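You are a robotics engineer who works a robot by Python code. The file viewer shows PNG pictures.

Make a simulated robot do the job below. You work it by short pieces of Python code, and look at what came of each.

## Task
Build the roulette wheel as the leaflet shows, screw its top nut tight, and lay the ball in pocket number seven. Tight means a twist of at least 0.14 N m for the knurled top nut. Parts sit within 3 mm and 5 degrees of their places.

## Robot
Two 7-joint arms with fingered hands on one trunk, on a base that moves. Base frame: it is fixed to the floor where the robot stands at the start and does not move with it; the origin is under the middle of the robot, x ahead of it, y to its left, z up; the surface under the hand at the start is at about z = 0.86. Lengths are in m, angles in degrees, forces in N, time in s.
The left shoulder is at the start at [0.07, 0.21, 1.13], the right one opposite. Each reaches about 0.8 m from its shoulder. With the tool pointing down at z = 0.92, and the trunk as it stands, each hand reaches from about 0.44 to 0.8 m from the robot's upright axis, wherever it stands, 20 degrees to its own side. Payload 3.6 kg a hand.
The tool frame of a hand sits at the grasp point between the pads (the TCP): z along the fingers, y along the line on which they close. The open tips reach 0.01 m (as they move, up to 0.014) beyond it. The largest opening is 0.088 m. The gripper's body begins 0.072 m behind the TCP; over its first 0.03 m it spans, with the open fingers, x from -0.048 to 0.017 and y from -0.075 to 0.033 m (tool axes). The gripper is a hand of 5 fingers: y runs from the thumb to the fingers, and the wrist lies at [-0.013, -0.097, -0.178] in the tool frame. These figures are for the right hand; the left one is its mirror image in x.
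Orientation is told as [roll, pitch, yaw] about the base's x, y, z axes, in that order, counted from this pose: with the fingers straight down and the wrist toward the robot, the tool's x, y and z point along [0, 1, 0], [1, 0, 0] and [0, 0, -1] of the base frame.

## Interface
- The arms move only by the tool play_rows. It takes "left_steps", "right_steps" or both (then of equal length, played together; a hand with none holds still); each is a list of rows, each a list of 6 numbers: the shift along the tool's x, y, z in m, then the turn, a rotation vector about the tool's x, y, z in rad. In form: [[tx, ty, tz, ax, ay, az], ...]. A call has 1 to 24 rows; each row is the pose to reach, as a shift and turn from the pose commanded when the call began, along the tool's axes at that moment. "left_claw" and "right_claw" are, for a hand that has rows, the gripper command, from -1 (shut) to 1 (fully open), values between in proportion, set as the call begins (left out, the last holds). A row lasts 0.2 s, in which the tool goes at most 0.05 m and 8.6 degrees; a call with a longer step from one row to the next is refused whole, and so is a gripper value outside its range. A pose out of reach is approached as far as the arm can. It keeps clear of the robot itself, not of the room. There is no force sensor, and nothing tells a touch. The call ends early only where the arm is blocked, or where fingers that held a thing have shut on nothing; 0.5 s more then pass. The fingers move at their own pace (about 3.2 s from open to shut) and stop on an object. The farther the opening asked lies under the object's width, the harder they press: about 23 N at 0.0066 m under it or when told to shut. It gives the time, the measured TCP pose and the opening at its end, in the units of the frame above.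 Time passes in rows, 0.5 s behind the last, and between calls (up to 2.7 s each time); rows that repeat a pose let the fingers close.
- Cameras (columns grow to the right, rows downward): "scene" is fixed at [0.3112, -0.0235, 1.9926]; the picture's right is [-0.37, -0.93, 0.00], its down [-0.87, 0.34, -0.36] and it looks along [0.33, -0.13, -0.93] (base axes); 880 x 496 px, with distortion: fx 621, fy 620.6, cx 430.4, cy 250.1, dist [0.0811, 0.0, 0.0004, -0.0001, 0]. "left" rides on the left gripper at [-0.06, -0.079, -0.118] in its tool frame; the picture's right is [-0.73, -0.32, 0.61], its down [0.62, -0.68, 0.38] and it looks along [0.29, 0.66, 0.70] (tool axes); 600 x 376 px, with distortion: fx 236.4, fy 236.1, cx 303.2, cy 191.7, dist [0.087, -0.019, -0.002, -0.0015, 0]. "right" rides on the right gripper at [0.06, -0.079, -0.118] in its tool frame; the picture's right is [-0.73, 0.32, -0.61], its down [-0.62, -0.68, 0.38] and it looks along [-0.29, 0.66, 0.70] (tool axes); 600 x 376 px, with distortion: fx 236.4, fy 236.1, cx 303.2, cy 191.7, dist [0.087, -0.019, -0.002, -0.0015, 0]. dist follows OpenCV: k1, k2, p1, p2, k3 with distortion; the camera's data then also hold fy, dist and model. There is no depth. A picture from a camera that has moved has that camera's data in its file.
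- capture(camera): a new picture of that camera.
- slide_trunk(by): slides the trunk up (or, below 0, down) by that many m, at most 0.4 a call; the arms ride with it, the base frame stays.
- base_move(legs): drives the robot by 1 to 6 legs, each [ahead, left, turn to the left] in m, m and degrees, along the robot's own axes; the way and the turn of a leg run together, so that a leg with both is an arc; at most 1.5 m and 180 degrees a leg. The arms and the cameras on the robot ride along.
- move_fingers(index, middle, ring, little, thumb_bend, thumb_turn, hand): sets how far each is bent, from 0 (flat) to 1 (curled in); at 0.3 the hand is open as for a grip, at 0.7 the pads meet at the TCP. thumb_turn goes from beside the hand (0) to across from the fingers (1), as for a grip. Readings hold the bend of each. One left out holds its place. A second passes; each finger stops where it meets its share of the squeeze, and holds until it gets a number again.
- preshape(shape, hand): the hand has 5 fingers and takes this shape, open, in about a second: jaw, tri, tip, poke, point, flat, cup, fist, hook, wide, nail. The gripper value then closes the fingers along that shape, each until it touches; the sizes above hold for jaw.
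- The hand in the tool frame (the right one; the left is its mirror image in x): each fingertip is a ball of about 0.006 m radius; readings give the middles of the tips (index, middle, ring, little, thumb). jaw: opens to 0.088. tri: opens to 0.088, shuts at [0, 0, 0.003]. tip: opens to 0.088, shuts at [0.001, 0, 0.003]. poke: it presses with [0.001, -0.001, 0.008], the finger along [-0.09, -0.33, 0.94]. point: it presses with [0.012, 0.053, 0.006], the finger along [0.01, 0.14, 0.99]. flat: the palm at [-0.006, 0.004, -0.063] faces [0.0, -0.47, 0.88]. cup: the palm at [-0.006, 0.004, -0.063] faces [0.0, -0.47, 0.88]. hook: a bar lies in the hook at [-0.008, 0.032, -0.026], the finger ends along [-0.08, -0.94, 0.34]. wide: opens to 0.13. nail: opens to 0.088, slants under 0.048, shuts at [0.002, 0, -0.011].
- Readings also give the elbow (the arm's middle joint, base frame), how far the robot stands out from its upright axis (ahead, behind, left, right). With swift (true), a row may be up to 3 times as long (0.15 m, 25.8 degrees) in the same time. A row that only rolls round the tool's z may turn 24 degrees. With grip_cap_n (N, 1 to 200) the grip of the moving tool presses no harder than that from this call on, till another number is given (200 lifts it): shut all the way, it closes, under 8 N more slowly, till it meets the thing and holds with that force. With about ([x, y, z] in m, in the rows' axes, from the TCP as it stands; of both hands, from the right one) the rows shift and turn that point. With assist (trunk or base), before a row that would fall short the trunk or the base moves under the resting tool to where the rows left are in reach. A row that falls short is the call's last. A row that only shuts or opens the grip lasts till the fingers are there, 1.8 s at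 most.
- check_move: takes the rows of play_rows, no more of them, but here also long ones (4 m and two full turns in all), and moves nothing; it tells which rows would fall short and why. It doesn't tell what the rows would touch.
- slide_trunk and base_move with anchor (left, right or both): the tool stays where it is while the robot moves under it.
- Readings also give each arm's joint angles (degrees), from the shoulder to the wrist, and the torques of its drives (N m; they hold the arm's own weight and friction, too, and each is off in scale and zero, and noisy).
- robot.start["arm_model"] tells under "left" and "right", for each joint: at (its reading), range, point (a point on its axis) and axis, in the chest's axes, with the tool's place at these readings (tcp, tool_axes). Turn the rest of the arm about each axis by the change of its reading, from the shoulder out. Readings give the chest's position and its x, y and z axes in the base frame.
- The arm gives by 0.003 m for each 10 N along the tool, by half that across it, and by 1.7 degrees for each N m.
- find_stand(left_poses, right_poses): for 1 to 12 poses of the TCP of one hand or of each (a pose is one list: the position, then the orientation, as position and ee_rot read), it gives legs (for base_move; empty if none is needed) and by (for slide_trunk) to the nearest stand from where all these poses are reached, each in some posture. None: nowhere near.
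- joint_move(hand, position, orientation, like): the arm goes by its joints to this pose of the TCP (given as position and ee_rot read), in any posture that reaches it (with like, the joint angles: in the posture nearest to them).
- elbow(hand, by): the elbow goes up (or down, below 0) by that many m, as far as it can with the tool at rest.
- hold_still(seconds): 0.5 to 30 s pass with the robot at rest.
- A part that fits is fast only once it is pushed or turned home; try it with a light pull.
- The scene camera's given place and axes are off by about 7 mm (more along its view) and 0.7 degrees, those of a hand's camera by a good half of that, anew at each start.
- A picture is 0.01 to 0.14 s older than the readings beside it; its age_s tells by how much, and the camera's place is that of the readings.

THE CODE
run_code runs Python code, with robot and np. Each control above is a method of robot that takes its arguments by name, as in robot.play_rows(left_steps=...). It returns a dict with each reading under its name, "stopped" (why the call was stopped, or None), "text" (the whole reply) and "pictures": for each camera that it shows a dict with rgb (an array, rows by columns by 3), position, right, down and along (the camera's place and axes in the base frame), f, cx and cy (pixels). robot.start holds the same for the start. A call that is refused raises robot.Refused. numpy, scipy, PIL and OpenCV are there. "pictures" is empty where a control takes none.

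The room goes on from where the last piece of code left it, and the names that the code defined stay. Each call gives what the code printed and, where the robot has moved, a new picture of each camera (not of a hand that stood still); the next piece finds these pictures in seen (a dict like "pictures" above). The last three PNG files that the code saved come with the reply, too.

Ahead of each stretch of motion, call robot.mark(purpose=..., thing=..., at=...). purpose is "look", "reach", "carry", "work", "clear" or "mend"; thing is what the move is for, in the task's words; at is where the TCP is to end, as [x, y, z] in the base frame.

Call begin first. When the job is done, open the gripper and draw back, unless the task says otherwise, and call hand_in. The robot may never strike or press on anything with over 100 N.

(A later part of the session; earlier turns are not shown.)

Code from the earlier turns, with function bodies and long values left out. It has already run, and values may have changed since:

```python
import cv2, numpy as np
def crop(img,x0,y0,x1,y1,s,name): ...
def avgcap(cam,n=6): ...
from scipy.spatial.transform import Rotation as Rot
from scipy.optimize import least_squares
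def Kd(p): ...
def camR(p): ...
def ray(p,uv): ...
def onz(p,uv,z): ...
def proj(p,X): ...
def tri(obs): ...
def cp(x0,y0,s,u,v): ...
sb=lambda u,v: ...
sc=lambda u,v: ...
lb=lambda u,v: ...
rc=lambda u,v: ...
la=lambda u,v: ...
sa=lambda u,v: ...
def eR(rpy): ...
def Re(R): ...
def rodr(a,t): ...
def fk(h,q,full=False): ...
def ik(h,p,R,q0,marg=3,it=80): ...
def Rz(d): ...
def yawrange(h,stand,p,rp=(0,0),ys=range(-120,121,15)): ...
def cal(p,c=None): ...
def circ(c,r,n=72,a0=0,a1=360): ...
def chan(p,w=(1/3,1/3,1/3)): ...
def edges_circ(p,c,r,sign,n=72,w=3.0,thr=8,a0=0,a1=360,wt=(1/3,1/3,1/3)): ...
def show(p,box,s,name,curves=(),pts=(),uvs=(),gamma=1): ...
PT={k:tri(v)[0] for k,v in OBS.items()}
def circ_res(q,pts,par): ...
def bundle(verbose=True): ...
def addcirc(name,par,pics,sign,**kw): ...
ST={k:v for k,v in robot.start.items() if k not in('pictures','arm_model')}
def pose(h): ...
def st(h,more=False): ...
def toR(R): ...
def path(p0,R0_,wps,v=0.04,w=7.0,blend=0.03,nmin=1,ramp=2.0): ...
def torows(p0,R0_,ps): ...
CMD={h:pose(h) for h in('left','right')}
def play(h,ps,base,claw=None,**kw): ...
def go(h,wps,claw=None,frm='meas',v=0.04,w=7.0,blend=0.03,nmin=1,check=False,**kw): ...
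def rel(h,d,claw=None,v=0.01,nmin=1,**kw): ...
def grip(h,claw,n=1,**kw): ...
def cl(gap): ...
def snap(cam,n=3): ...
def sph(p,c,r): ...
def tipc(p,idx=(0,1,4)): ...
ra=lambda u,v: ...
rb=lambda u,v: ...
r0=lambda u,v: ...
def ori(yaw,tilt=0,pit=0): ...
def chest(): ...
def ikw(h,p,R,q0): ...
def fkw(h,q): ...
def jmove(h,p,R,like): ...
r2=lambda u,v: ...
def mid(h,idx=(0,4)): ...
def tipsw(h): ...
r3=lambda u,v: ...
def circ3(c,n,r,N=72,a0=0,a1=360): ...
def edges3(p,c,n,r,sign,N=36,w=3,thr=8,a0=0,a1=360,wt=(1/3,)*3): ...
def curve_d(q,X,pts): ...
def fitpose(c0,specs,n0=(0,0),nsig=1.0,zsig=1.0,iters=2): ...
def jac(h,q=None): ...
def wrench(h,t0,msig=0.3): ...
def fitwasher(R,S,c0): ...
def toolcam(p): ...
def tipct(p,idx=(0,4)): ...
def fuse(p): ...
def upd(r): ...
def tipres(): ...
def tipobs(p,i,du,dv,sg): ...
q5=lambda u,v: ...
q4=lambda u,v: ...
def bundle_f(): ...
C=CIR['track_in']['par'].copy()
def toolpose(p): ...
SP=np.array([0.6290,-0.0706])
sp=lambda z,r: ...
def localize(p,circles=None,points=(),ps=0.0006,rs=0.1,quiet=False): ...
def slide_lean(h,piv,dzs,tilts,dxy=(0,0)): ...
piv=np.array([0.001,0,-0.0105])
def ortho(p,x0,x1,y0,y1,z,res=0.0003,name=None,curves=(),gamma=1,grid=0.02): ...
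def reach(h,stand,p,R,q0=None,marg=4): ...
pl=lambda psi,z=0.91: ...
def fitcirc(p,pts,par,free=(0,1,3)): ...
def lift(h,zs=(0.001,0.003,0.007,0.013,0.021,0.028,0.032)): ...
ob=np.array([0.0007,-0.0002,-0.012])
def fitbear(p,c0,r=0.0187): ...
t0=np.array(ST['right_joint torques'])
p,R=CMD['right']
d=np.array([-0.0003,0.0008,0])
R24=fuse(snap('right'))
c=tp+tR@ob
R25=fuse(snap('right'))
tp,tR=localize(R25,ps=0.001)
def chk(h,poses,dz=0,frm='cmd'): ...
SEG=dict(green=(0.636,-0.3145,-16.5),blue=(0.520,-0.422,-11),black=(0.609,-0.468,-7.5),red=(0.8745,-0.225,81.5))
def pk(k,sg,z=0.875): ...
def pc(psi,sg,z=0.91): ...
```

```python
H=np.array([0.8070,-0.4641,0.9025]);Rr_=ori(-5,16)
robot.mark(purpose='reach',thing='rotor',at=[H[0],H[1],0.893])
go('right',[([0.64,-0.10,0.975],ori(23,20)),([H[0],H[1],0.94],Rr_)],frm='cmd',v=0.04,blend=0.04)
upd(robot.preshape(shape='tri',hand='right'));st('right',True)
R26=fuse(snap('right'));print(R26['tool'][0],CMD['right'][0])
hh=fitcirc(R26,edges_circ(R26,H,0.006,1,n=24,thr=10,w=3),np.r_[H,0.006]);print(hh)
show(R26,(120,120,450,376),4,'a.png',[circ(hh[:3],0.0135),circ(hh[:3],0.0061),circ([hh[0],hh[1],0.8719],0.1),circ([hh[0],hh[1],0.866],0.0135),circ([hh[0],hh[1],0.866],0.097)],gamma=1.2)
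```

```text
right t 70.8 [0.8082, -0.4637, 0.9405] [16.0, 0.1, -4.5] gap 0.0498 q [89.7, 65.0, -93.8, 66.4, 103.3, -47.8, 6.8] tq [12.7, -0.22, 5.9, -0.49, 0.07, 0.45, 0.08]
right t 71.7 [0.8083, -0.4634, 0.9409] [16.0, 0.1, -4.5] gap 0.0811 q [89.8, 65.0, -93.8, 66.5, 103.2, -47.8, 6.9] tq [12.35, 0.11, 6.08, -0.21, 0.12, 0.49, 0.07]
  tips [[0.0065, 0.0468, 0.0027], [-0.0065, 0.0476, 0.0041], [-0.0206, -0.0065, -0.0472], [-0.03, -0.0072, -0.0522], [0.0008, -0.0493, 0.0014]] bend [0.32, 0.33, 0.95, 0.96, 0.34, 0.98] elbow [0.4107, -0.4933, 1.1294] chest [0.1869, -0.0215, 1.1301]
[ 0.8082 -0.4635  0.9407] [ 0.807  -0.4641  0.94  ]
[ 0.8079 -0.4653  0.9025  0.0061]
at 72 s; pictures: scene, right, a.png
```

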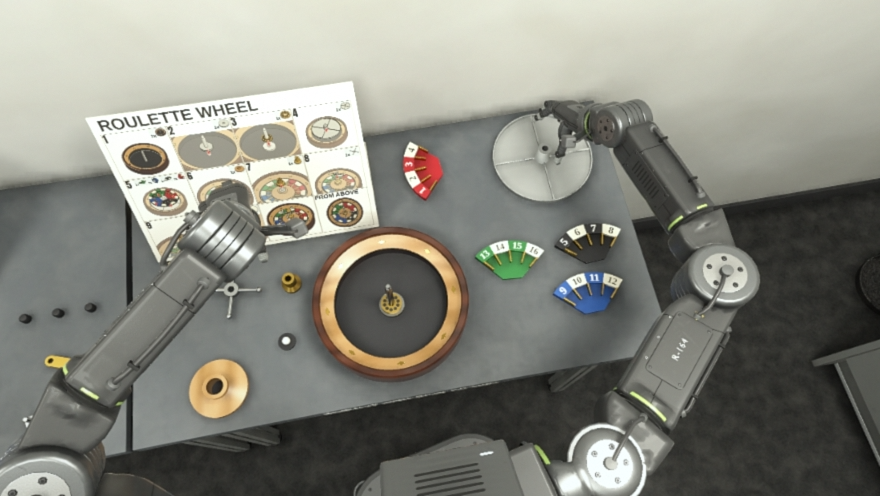

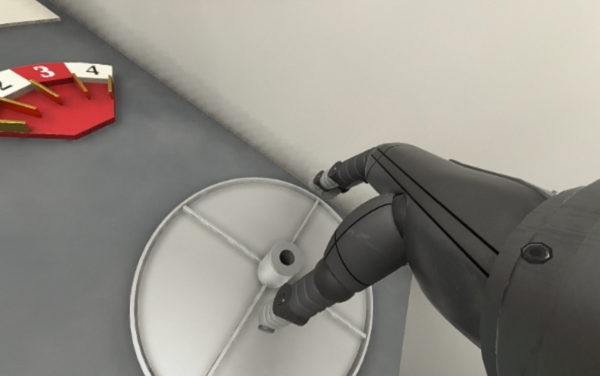

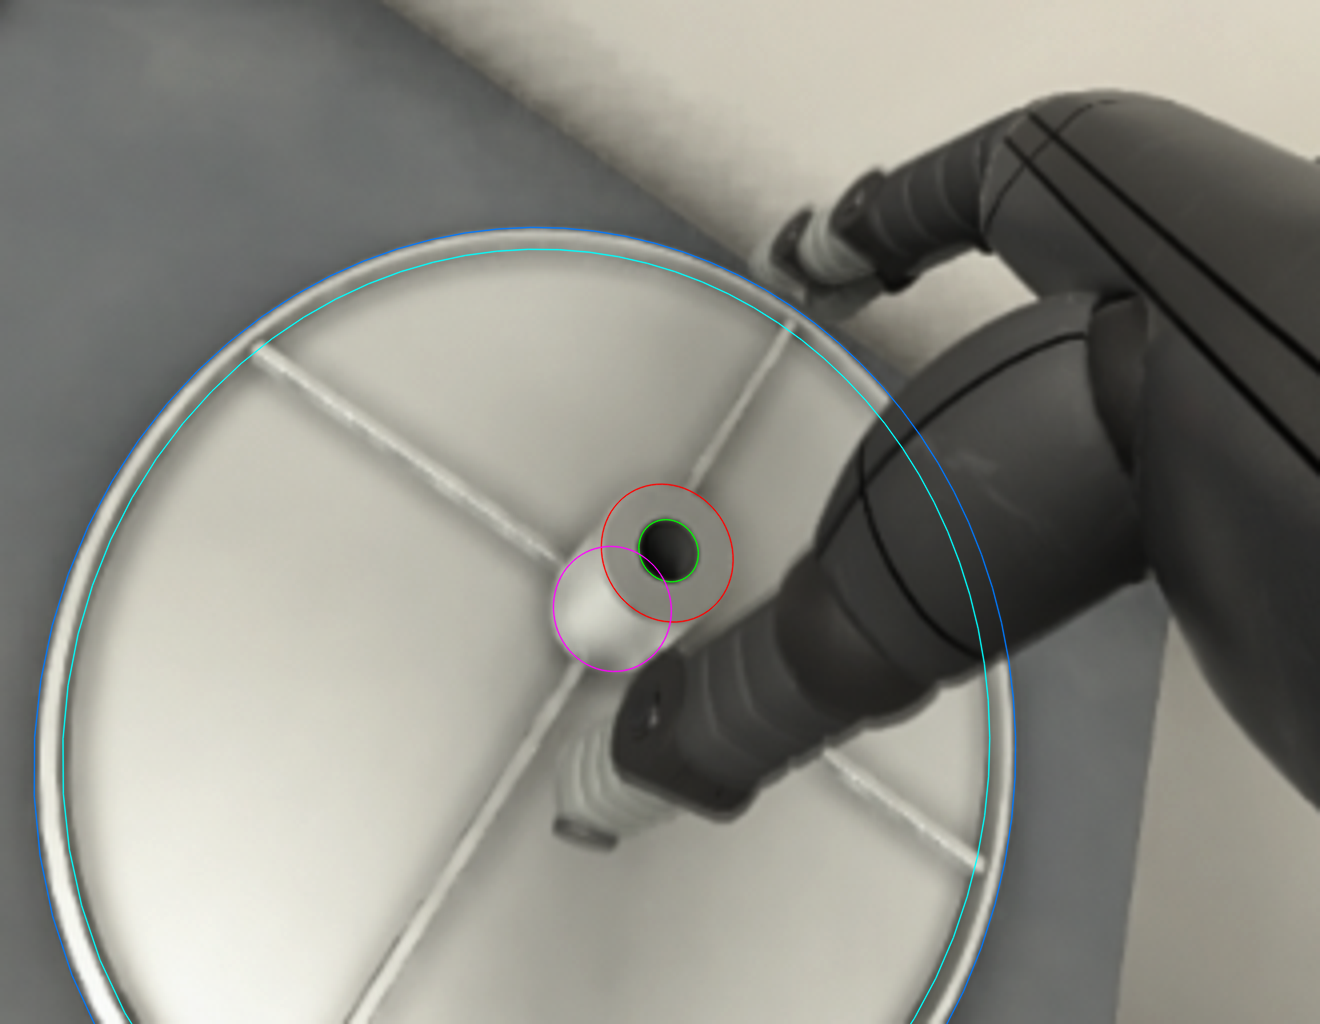

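```python
CMD['right']=R26['tool'];H=hh[:3].copy();Rr_=ori(-5,20)
t=np.array([H[0],H[1],0.890])-Rr_@[0.0003,0,0.003]
go('right',[(t,Rr_)],frm='cmd',claw=cl(0.042),v=0.012,nmin=7);st('right',True);print(t,tipsw('right')[[0,1,4]])
t0=np.array(ST['right_joint torques'])
grip('right',-1,grip_cap_n=14);wrench('right',t0);print(tipsw('right')[[0,1,4]])
R27=fuse(snap('right'));S27=snap('scene')
def fitrotor(p,c0,S=None):
    y=Re(p['tool'][1])[2]
    sp_=[dict(p=p,r=0.1001,dz=-0.0306,sign=-1,kw=dict(a0=y+5,a1=y+160,w=4,thr=8,N=60)),dict(p=p,r=0.0061,sign=1,kw=dict(w=4,thr=8))]
    if S: sp_.append(dict(p=S,r=0.1001,dz=-0.0306,sign=-1,kw=dict(a0=y+20,a1=y+220,w=3,thr=12,N=20)))
    return fitpose(c0,sp_,iters=3)
c,n,E=fitrotor(R27,H);tp,tR=R27['tool'];print('in tool',tR.T@(c-tp))
show(R27,(60,100,450,376),3.4,'a.png',[circ3(c,n,0.0135),circ3(c,n,0.0061),circ3(c-0.0306*n,n,0.1)]+tipc(R27),gamma=1.1)
```

```text
right t 76.1 [0.8087, -0.4665, 0.8921] [19.8, 0.1, -5.4] gap 0.0424 q [81.1, 63.7, -90.8, 61.7, 110.7, -42.6, 0.2] tq [11.98, 2.38, 5.39, 0.17, 0.1, 0.45, 0.09]
right t 76.1 [0.8087, -0.4665, 0.8921] [19.8, 0.1, -5.4] gap 0.0424 q [81.1, 63.7, -90.8, 61.7, 110.7, -42.6, 0.2] tq [11.98, 2.38, 5.39, 0.17, 0.1, 0.45, 0.09]
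  tips [[0.0065, 0.027, 0.0048], [-0.0068, 0.0273, 0.002], [-0.0213, -0.0061, -0.0462], [-0.03, -0.0072, -0.0522], [-0.0004, -0.0278, 0.0027]] bend [0.5, 0.51, 0.95, 0.96, 0.52, 1.0] elbow [0.4139, -0.4878, 1.1065] chest [0.1869, -0.0215, 1.1301]
[ 0.8078 -0.4666  0.8927] [[ 0.8363 -0.4613  0.8897]
 [ 0.8353 -0.4748  0.8879]
 [ 0.7811 -0.4633  0.8895]]
right t 78.8 [0.8087, -0.4673, 0.8925] [19.8, 0.1, -5.5] gap 0.0157 q [81.2, 63.5, -90.9, 61.7, 110.4, -42.6, 0.4] tq [13.34, 1.71, 6.19, 0.23, 0.35, 0.73, 0.15]
  tips [[0.0072, 0.0142, 0.0042], [-0.007, 0.0132, 0.0027], [-0.021, -0.0057, -0.0542], [-0.0311, -0.0058, -0.0592], [0.0003, -0.0178, 0.0025]] bend [0.62, 0.63, 1.0, 1.0, 0.6, 1.0] elbow [0.4172, -0.4915, 1.1031] chest [0.187, -0.0217, 1.1301]
F [-1.9 -0.1 -1.6] M [-0.111 -0.139 -0.113] res [-0.8  0.4  0.7  0.5 -0.3  0.1  0.2]
[[ 0.8236 -0.4605  0.891 ]
 [ 0.8213 -0.4742  0.8876]
 [ 0.7911 -0.4645  0.8903]]
c [ 0.8089 -0.4637  0.9015] tilt [0.0686 0.1209] sd [0.06 0.06 0.1 ] [0.  0.1] n [57, 36] rms 0.14
in tool [ 0.0057 -0.0007 -0.0073]
at 79 s; pictures: scene, right, a.png
```

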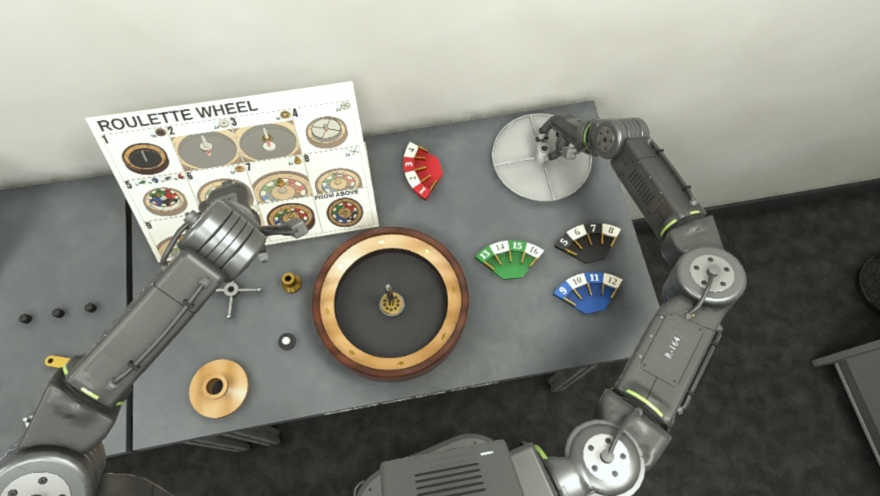

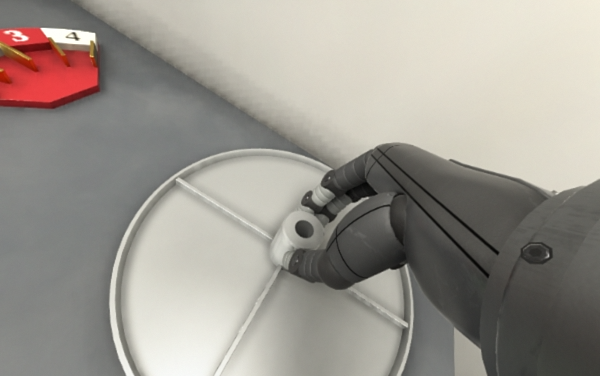

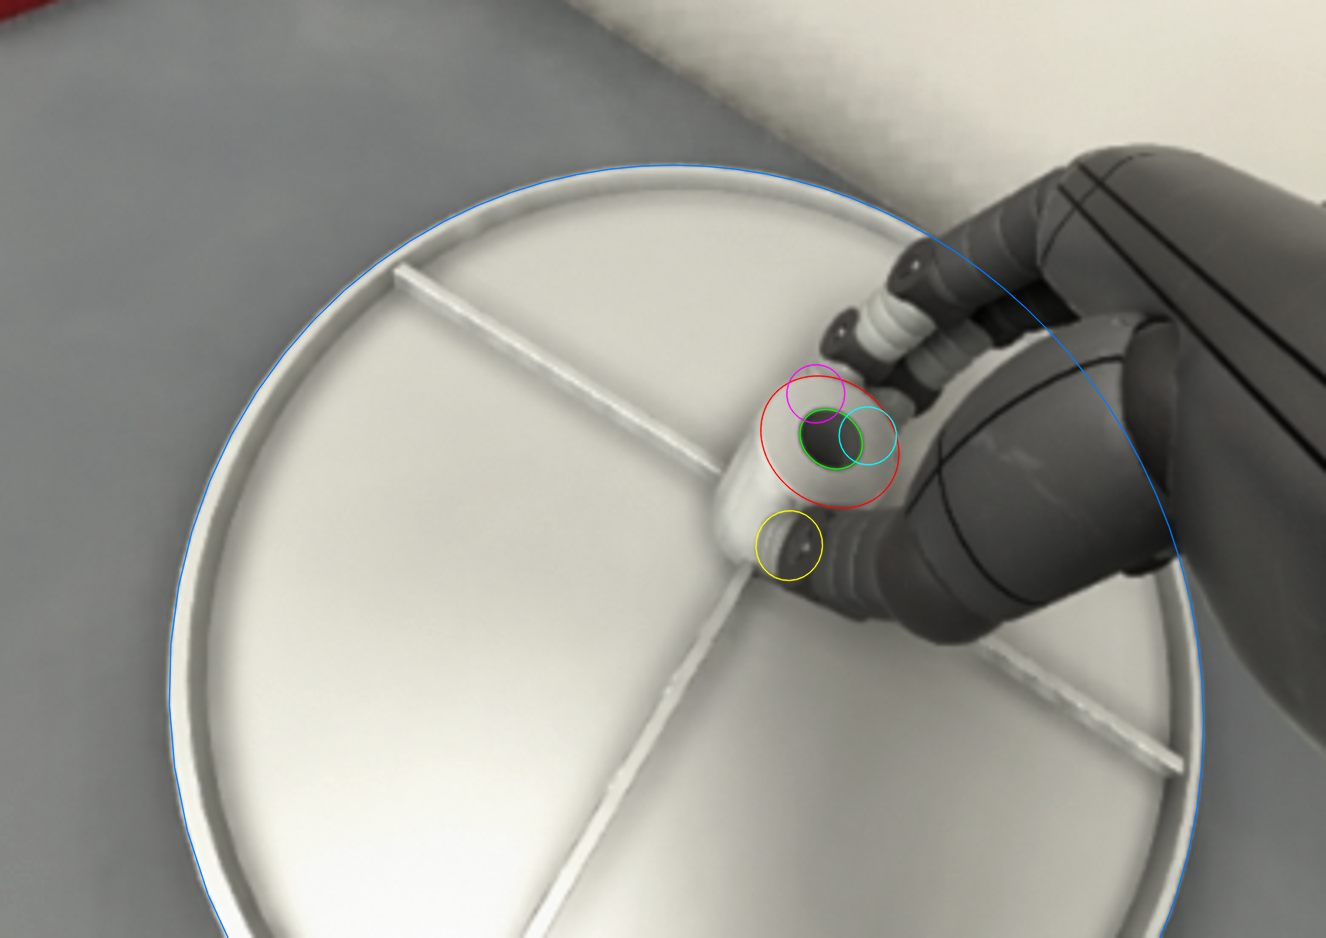

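```python
robot.mark(purpose='carry',thing='rotor',at=[SP[0],SP[1],0.923])
t0=np.array(ST['right_joint torques'])
lift('right');wrench('right',t0,0.05)
R28=fuse(snap('right'));tp,tR=R28['tool']
c,n,E=fitrotor(R28,tp+tR@[0.0057,-0.0007,-0.0073]);print('in tool',tR.T@(c-tp),tp)
show(R28,(60,100,450,376),3.4,'a.png',[circ3(c,n,0.0135),circ3(c,n,0.0061),circ3(c-0.0306*n,n,0.1)],gamma=1.1)
```

```text
right t 80.6 [0.8072, -0.468, 0.924] [19.7, -0.1, -5.4] gap 0.0154 q [84.7, 64.9, -90.0, 63.7, 107.9, -46.3, 3.2] tq [15.59, 0.79, 7.95, -0.29, 0.48, 0.91, 0.14]
  tips [[0.0072, 0.0142, 0.0042], [-0.007, 0.0132, 0.0027], [-0.0209, -0.004, -0.0552], [-0.0311, -0.0058, -0.0592], [0.0003, -0.0178, 0.0025]] bend [0.62, 0.63, 1.0, 1.0, 0.6, 1.0] elbow [0.4107, -0.4964, 1.114] chest [0.1874, -0.0224, 1.1301]
F [ 0.3  0.2 -4.1] M [ 0.051 -0.059 -0.045] res [-0.5  4.5 -1.8  3.4  1.   2.   0.5]
c [ 0.8073 -0.4654  0.9328] tilt [ 1.0606 -0.6299] sd [0.06 0.06 0.1 ] [0.  0.1] n [57, 36] rms 0.16
in tool [ 0.0055 -0.0003 -0.0066] [ 0.8073 -0.4684  0.9247]
at 81 s; pictures: scene, right, a.png
```

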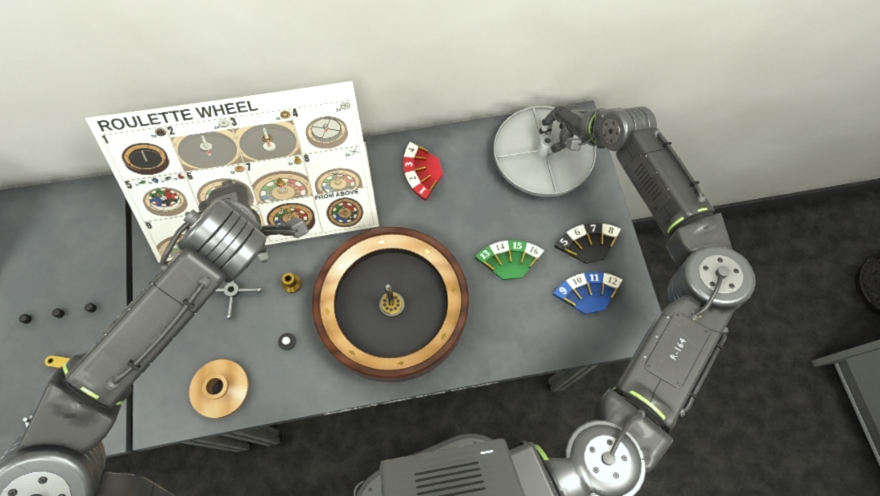

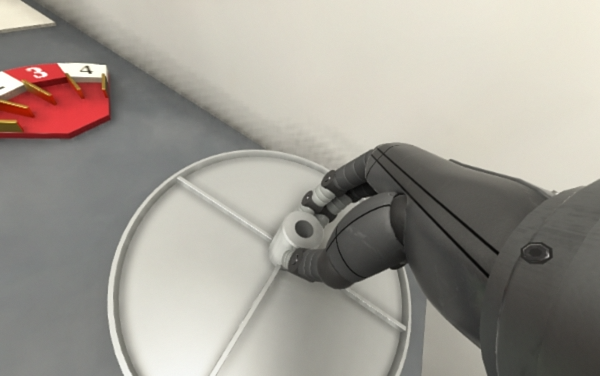

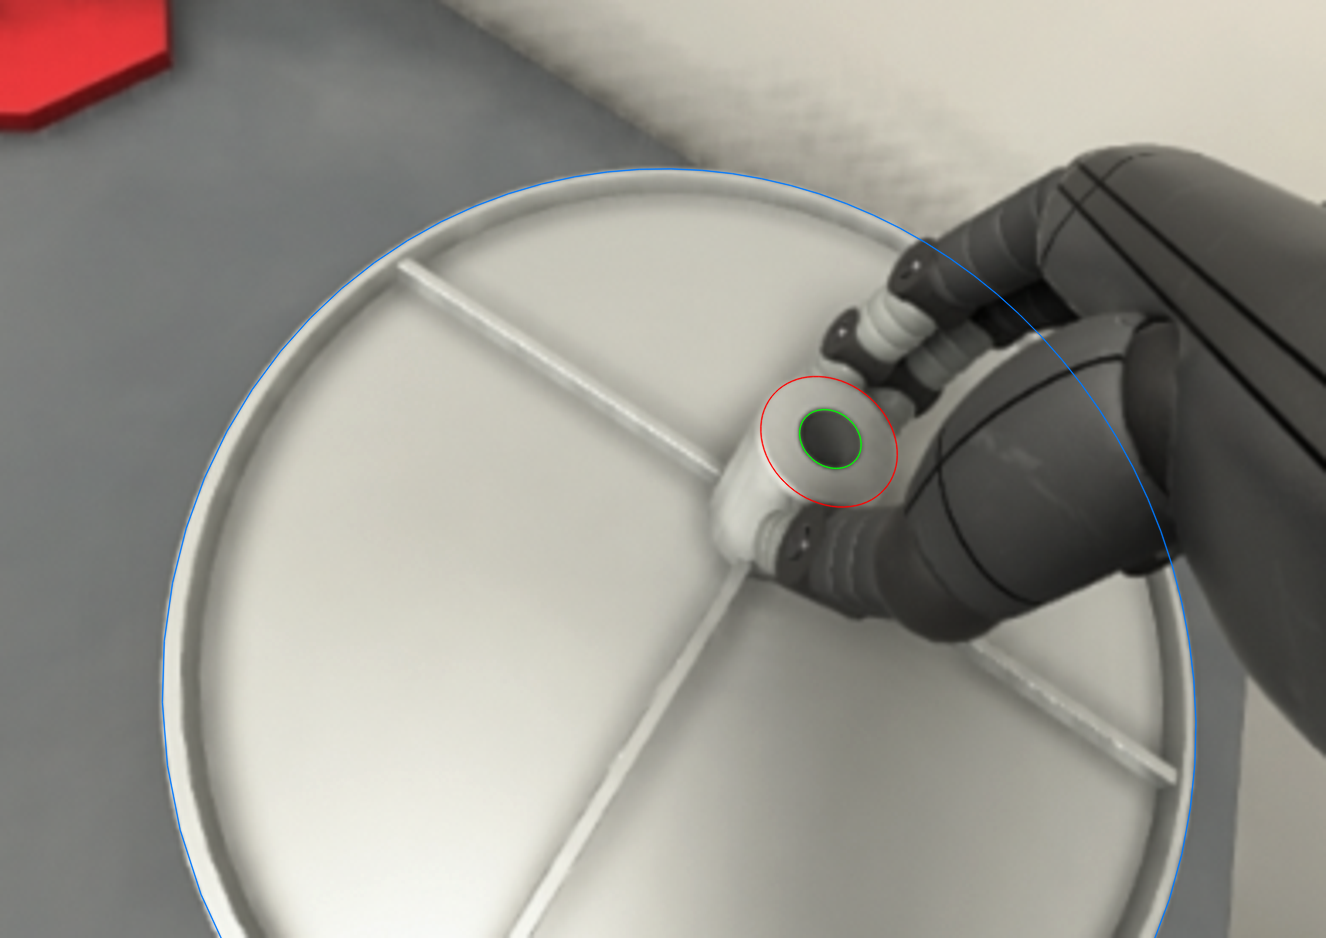

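```python
def level(n):
    ax=np.cross(n,[0,0,1]);s=np.linalg.norm(ax);return Rot.from_rotvec(ax/s*np.arcsin(s)).as_matrix() if s>1e-9 else np.eye(3)
orot=tR.T@(c-tp);nrot=tR.T@n
Rs=Rz(22)@level(n)@tR
CMD['right']=(tp,tR)
th=np.array([*SP,1.048])-Rs@orot
wp=[([0.765,-0.38,1.035],Rz(6)@tR),(th,Rs)]
go('right',wp+[(th-[0,0,0.116],Rs)],frm='cmd',check=True)
go('right',wp,frm='cmd',v=0.028,blend=0.05);st('right',True)
R29=fuse(snap('right'));S29=snap('scene');tp,tR=R29['tool'];print(tp,th)
c,n,E=fitrotor(R29,tp+tR@orot);print('in tool',tR.T@(c-tp),tp)
cs=[circ3(c,n,0.0135),circ3(c,n,0.0061),circ3(c-0.0306*n,n,0.1),sp(C[2],C[3])]
show(R29,(0,0,450,376),3,'a.png',cs,pts=[PT[k] for k in ('ball','cross','turtop','d1','d8','d7','leafBL','bearing')])
show(S29,(300,190,500,390),5,'b.png',cs)
```

```text
17 rows; every row is in reach
right fingertips at the last pose, as now bent (base frame): [[0.641, -0.061, 0.923], [0.644, -0.074, 0.919], [0.636, -0.11, 0.969], [0.638, -0.121, 0.969], [0.612, -0.076, 0.921]]
right t 86.0 [0.6297, -0.073, 1.0385] [19.5, -1.2, 16.8] gap 0.0161 q [104.6, 51.2, -91.3, 129.0, 74.4, -59.7, 75.3] tq [12.81, -1.02, 7.61, -1.47, -0.71, 0.85, 0.13]
right t 86.0 [0.6297, -0.073, 1.0385] [19.5, -1.2, 16.8] gap 0.0161 q [104.6, 51.2, -91.3, 129.0, 74.4, -59.7, 75.3] tq [12.81, -1.02, 7.61, -1.47, -0.71, 0.85, 0.13]
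  tips [[0.0077, 0.0144, 0.0023], [-0.007, 0.0132, 0.0027], [-0.0209, -0.004, -0.0552], [-0.0311, -0.0058, -0.0592], [0.0002, -0.017, 0.0028]] bend [0.62, 0.64, 1.0, 1.0, 0.6, 1.0] elbow [0.4631, -0.4458, 1.1861] chest [0.186, -0.0201, 1.1318]
[ 0.6295 -0.0734  1.0394] [ 0.6303 -0.0734  1.04  ]
c [ 0.6284 -0.0714  1.0477] tilt [ 0.0057 -2.5791] sd [0.07 0.06 0.11] [0.1 0.1] n [52, 36] rms 0.28
in tool [ 0.0049 -0.0003 -0.007 ] [ 0.6295 -0.0734  1.0394]
at 86 s; pictures: scene, right, a.png, b.png
```

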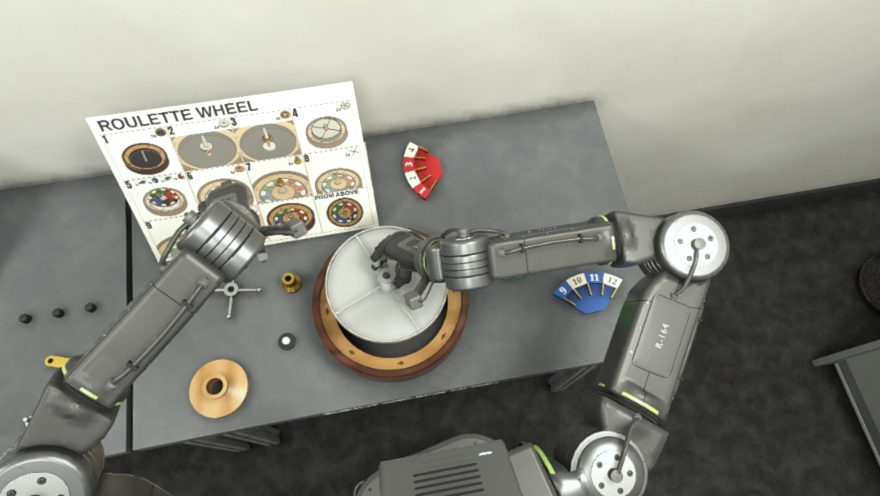

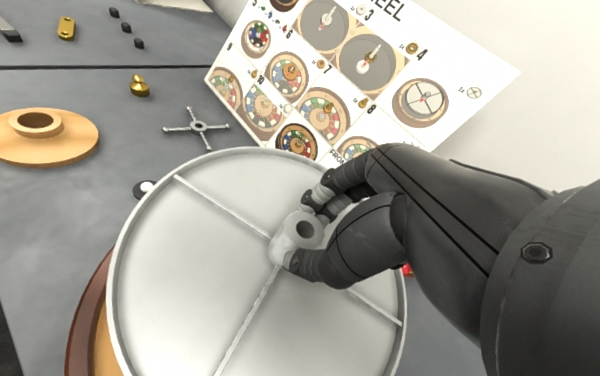

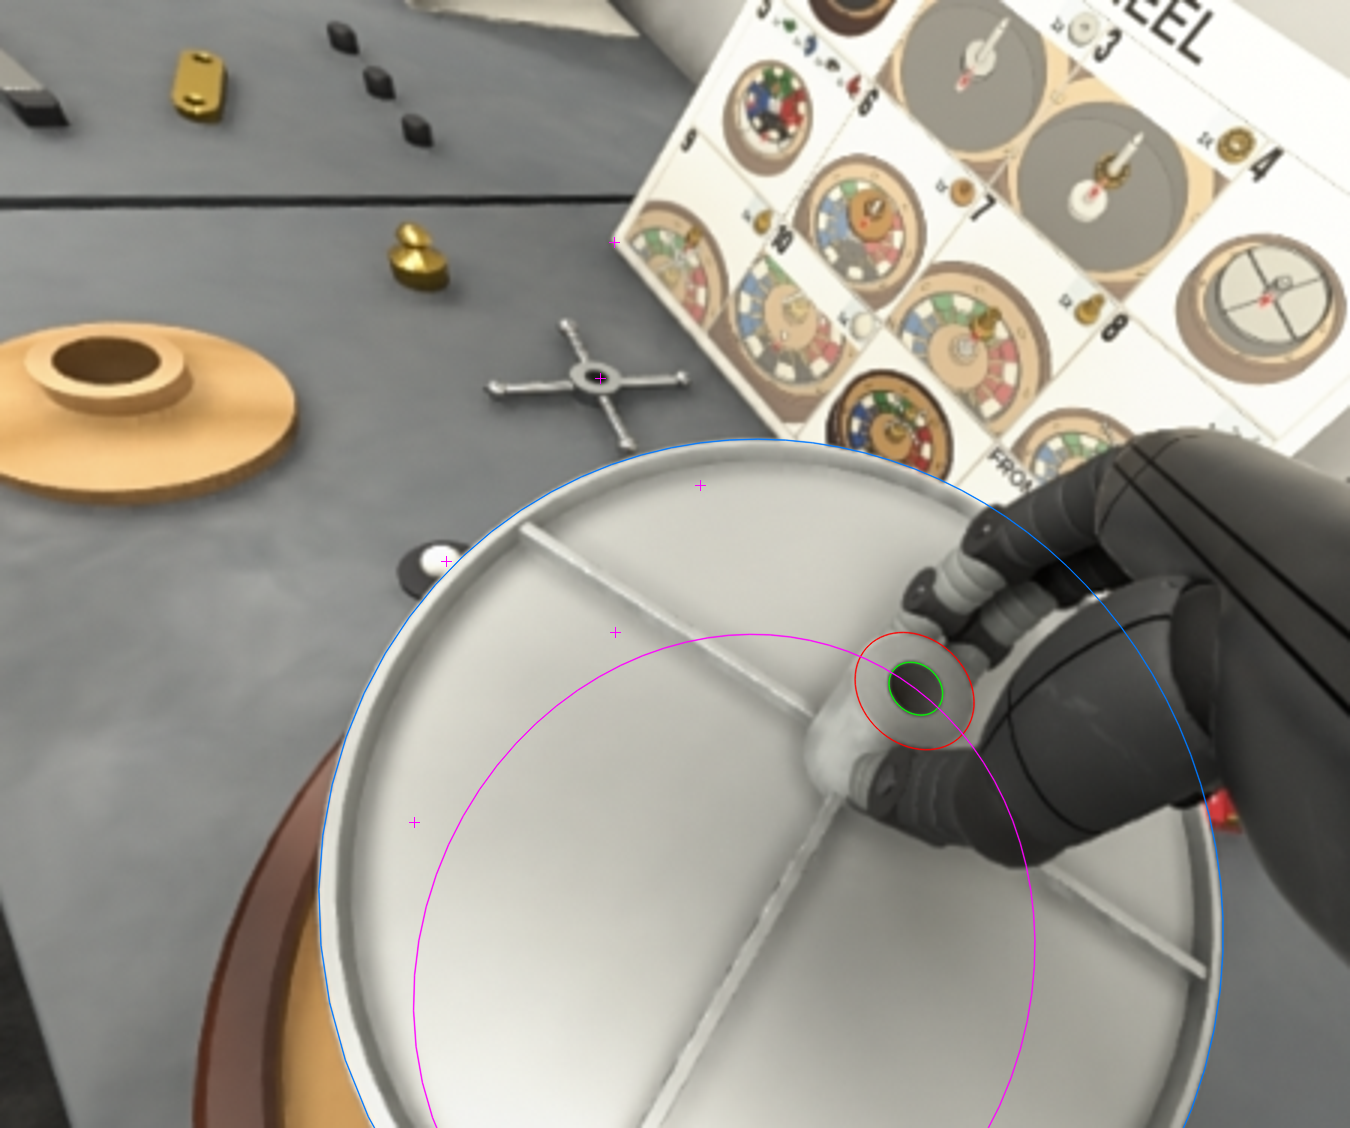

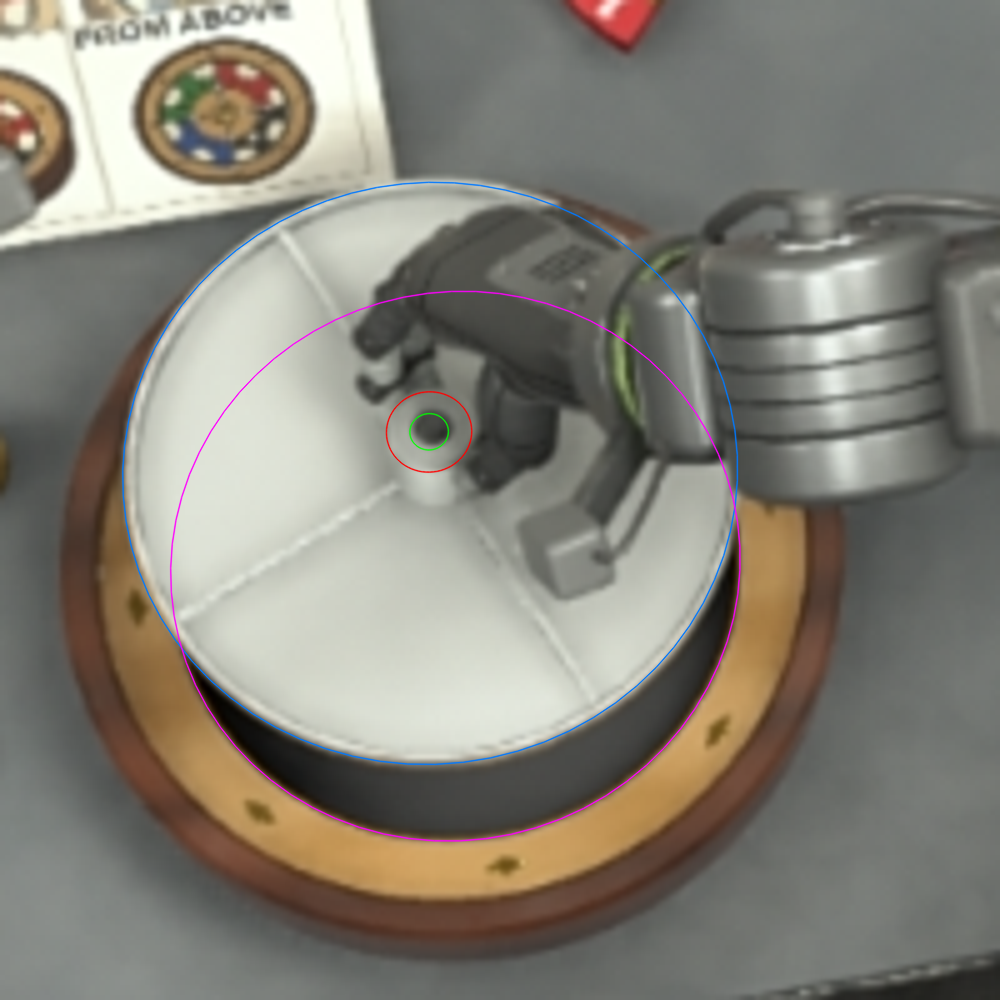

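```python
def fitjoint(p,c0,n0,specs,points=(),circles=(),ps=0.001,rs=0.12):
    x=np.r_[c0,n0[:2]/n0[2],np.zeros(6)];p['own']=np.zeros(6)
    nv=lambda x:np.array([x[3],x[4],1])/np.linalg.norm([x[3],x[4],1])
    for it in range(2):
        E=[edges3(s['p'],x[:3]+nv(x)*s.get('dz',0),nv(x),s['r'],s['sign'],**s.get('kw',{})) for s in specs]
        EC=[edges_circ(p,par[:3],par[3],sg,**kw) for par,sg,kw in circles]
        def f(x):
            p['own']=x[5:];q=cal(p)
            return np.concatenate([curve_d(cal(s['p']),circ3(x[:3]+nv(x)*s.get('dz',0),nv(x),s['r'],180),e)/0.25 for s,e in zip(specs,E) if len(e)]+[circ_res(q,e,par)/0.3 for e,(par,_,_) in zip(EC,circles) if len(e)]+[(proj(q,X)-uv)/0.35 for X,uv in points]+[x[5:]/np.r_[[ps]*3,[np.radians(rs)]*3]])
        s=least_squares(f,x,loss='soft_l1',x_scale=[.001]*3+[.02]*2+[.001]*6);x=s.x;p['own']=x[5:]
    sd=np.sqrt(np.diag(np.linalg.pinv(s.jac.T@s.jac)))
    print('c',x[:3],'tilt',np.round(np.degrees(np.arctan(x[3:5])),2),'own',np.round(x[5:8]*1000,2),np.round(np.degrees(x[8:]),2),'sd',np.round(sd[:3]*1000,2),'n',[len(e) for e in E+EC],'med',round(float(np.median(np.abs(s.fun))*.25),2))
    return x[:3],nv(x),E
def rotspecs(p,S):
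    y=Re(p['tool'][1])[2]
    return [dict(p=p,r=0.1001,dz=-0.0306,sign=-1,kw=dict(a0=y+35,a1=y+160,w=3,thr=8,N=50)),dict(p=p,r=0.1001,dz=-0.0306,sign=-1,kw=dict(a0=y-125,a1=y-75,w=3,thr=8,N=20)),dict(p=p,r=0.0061,sign=1,kw=dict(w=3,thr=8,N=20)),
    dict(p=S,r=0.1001,dz=-0.0306,sign=-1,kw=dict(a0=40,a1=250,w=2,thr=12,N=50)),dict(p=S,r=0.006,sign=1,kw=dict(w=1.5,thr=8,N=12))]
c,n,E=fitjoint(R29,c,n,rotspecs(R29,S29),points=[(PT['cross'],cp(0,0,3,596,376.5)),(PT['ball'],cp(0,0,3,441,561))])
tp,tR=toolpose(R29);print(tp,'bottom',c-0.042*n)
```

```text
c [ 0.6277 -0.0724  1.0512] tilt [ 0.13 -2.34] own [-0.94  0.15  3.91] [-0.42 -0.05 -0.16] sd [0.3  0.12 1.25] n [45, 15, 20, 48, 12] med 0.13
[ 0.6287 -0.0745  1.0433] bottom [ 0.6276 -0.0707  1.0093]
at 86 s; pictures: none, as the robot has not moved
```

```python
c,n,E=fitjoint(R29,c,n,rotspecs(R29,S29),points=[(PT['cross'],cp(0,0,3,596,376.5)),(PT['ball'],cp(0,0,3,441,561))],ps=0.0007,rs=0.4)
tp,tR=toolpose(R29);b=c-0.042*n;print(tp,Re(tR),Re(Rs),'bottom',b)
orot=tR.T@(c-tp)
def descend(h,pivot_w,tp,dR,dxy,zs,k=2,**kw):
    p,R=CMD[h];rv=Rot.from_matrix(dR).as_rotvec();ps=[];arm=tp-pivot_w
    for i,z in enumerate(zs):
        a=min(1,(i+1)/k);Ra=Rot.from_rotvec(rv*a).as_matrix()
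        ps.append((p+(Ra@arm-arm)+np.r_[np.array(dxy)*a,-z],Ra@R))
    r=play(h,ps,CMD[h],**kw);st(h);return r
t0=np.array(ST['right_joint torques'])
descend('right',b,tp,level(n),SP-b[:2],(0.002,0.006,0.011,0.015,0.019,0.023,0.027,0.032,0.038,0.043));wrench('right',t0,0.1)
R30=fuse(snap('right'));S30=snap('scene');tp,tR=R30['tool']
c,n,E=fitjoint(R30,tp+tR@orot,np.array([0,0,1.]),rotspecs(R30,S30),ps=0.0007,rs=0.2)
cs=[circ3(c,n,0.0135),circ3(c,n,0.0061),circ3(c-0.0306*n,n,0.1),sp(C[2],C[3])]
show(S30,(300,190,500,390),5,'b.png',cs)
```

```text
c [ 0.6276 -0.0723  1.0514] tilt [ 0.06 -2.26] own [-1.16  0.38  3.95] [-0.5  -0.13 -0.17] sd [0.26 0.11 1.12] n [44, 15, 20, 48, 12] med 0.14
[ 0.6287 -0.0744  1.0435] [18.9997 -1.2649 16.5728] [19.252  -1.1986 16.5518] bottom [ 0.6276 -0.0707  1.0094]
right t 88.5 [0.6303, -0.0727, 0.9972] [17.3, -0.6, 16.9] gap 0.016 q [100.1, 49.6, -94.2, 129.7, 66.6, -59.6, 77.8] tq [12.62, -0.02, 7.41, -1.35, -0.94, 1.03, 0.14]
F [-0.6  0.1  0.8] M [-0.195  0.16  -0.039] res [ 0.5 -3.7  1.2 -1.9  1.3 -1.3 -0.4]
c [ 0.6277 -0.0694  1.0111] tilt [0.71 1.5 ] own [-2.06 -0.03  6.15] [ 0.01  0.01 -0.  ] sd [0.31 0.11 1.3 ] n [47, 14, 20, 46, 12] med 0.1
at 88 s; pictures: scene, right, b.png
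```

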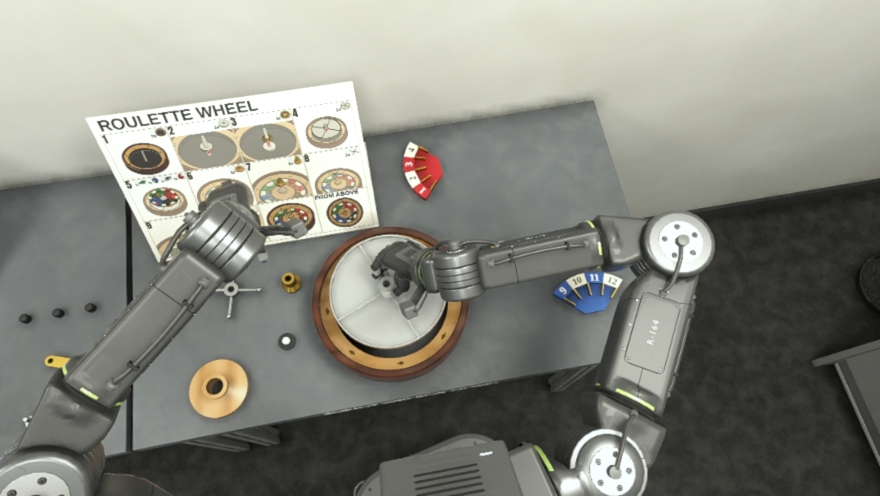

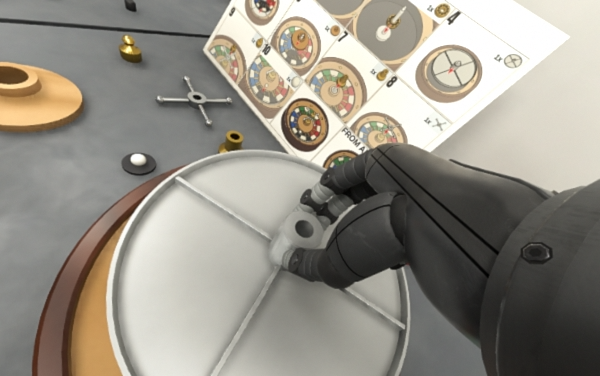

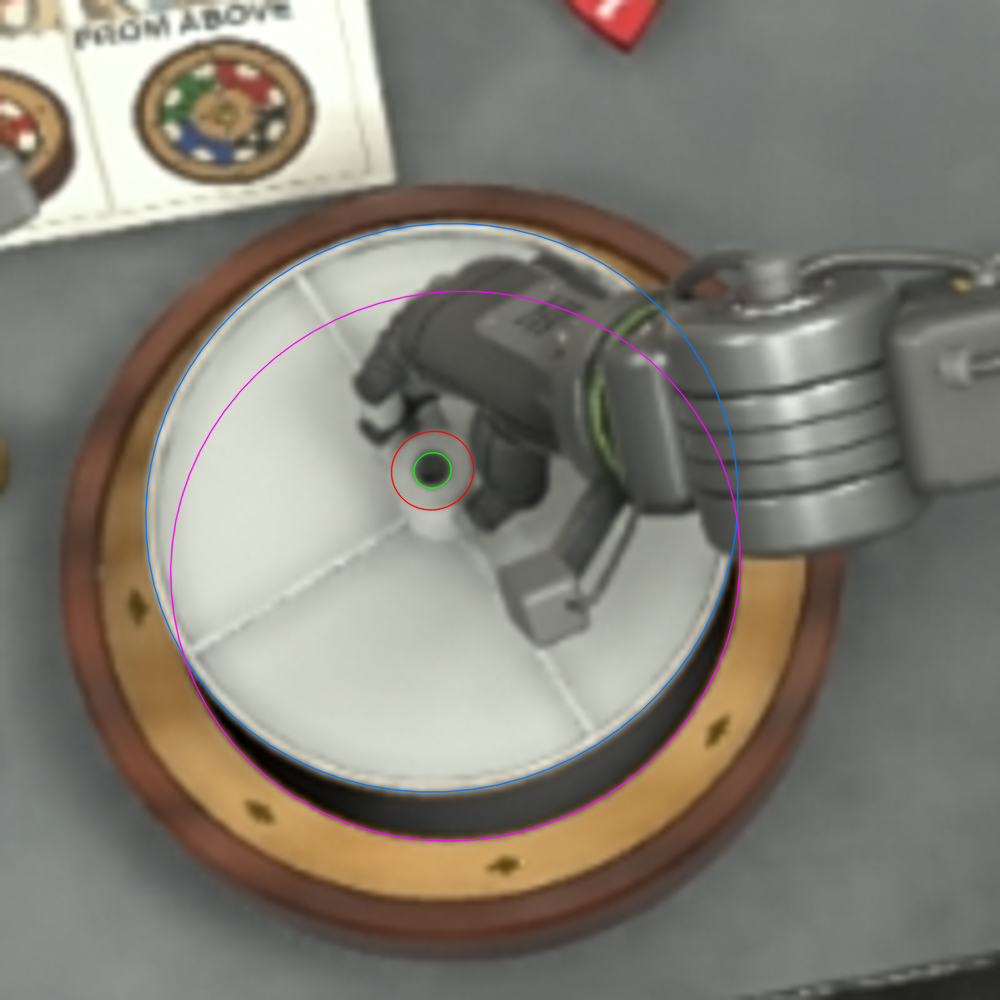

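```python
t0=np.array(ST['right_joint torques'])
print(tp+tR@orot)
slide_lean('right',np.array([0.001,0,0.003]),[0.003,0.009,0.017,0.027,0.037,0.047,0.055,0.061,0.066,0.070,0.0725,0.0735],[0.3,0.7,1.1,1.5,2]+[2]*7,dxy=(-0.0006,-0.0007));wrench('right',t0,0.1);print(CMD['right'][0])
R31=fuse(snap('right'));S31=snap('scene');tp,tR=R31['tool']
c,n,E=fitrotor(R31,tp+tR@orot);print('in tool',tR.T@(c-tp),tp)
cs=[circ3(c,n,0.0135),circ3(c-0.0306*n,n,0.1),sp(C[2],C[3])]
show(R31,(0,50,500,376),2.8,'a.png',cs)
show(S31,(300,210,500,390),5,'b.png',[sp(C[2],C[3])])
```

```text
[ 0.6298 -0.0701  1.0051]
right t 91.2 [0.629, -0.0727, 0.9233] [19.3, -0.5, 16.8] gap 0.016 q [90.8, 50.3, -99.3, 129.6, 52.8, -53.3, 81.9] tq [12.2, -0.97, 7.3, 1.12, -0.3, 1.13, 0.18]
  tips [[0.0077, 0.0144, 0.0023], [-0.0078, 0.0127, 0.0029], [-0.0209, -0.004, -0.0552], [-0.0311, -0.0058, -0.0592], [-0.0008, -0.0179, 0.0026]] bend [0.62, 0.64, 1.0, 1.0, 0.61, 1.0] elbow [0.4753, -0.4465, 1.1259] chest [0.1866, -0.0199, 1.1278]
F [ 6.4  0.8 -2.4] M [0.099 0.096 0.12 ] res [ 0.4  1.5 -0.3 -1.3  1.1  1.2 -0.9]
[ 0.6311 -0.0728  0.9235]
c [ 0.6285 -0.0699  0.9318] tilt [-0.0173 -0.0405] sd [0.06 0.08 0.11] [0.1 0.1] n [57, 23] rms 0.34
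in tool [ 0.0055 -0.0003 -0.0063] [ 0.6297 -0.0728  0.924 ]
at 91 s; pictures: scene, right, a.png, b.png
```

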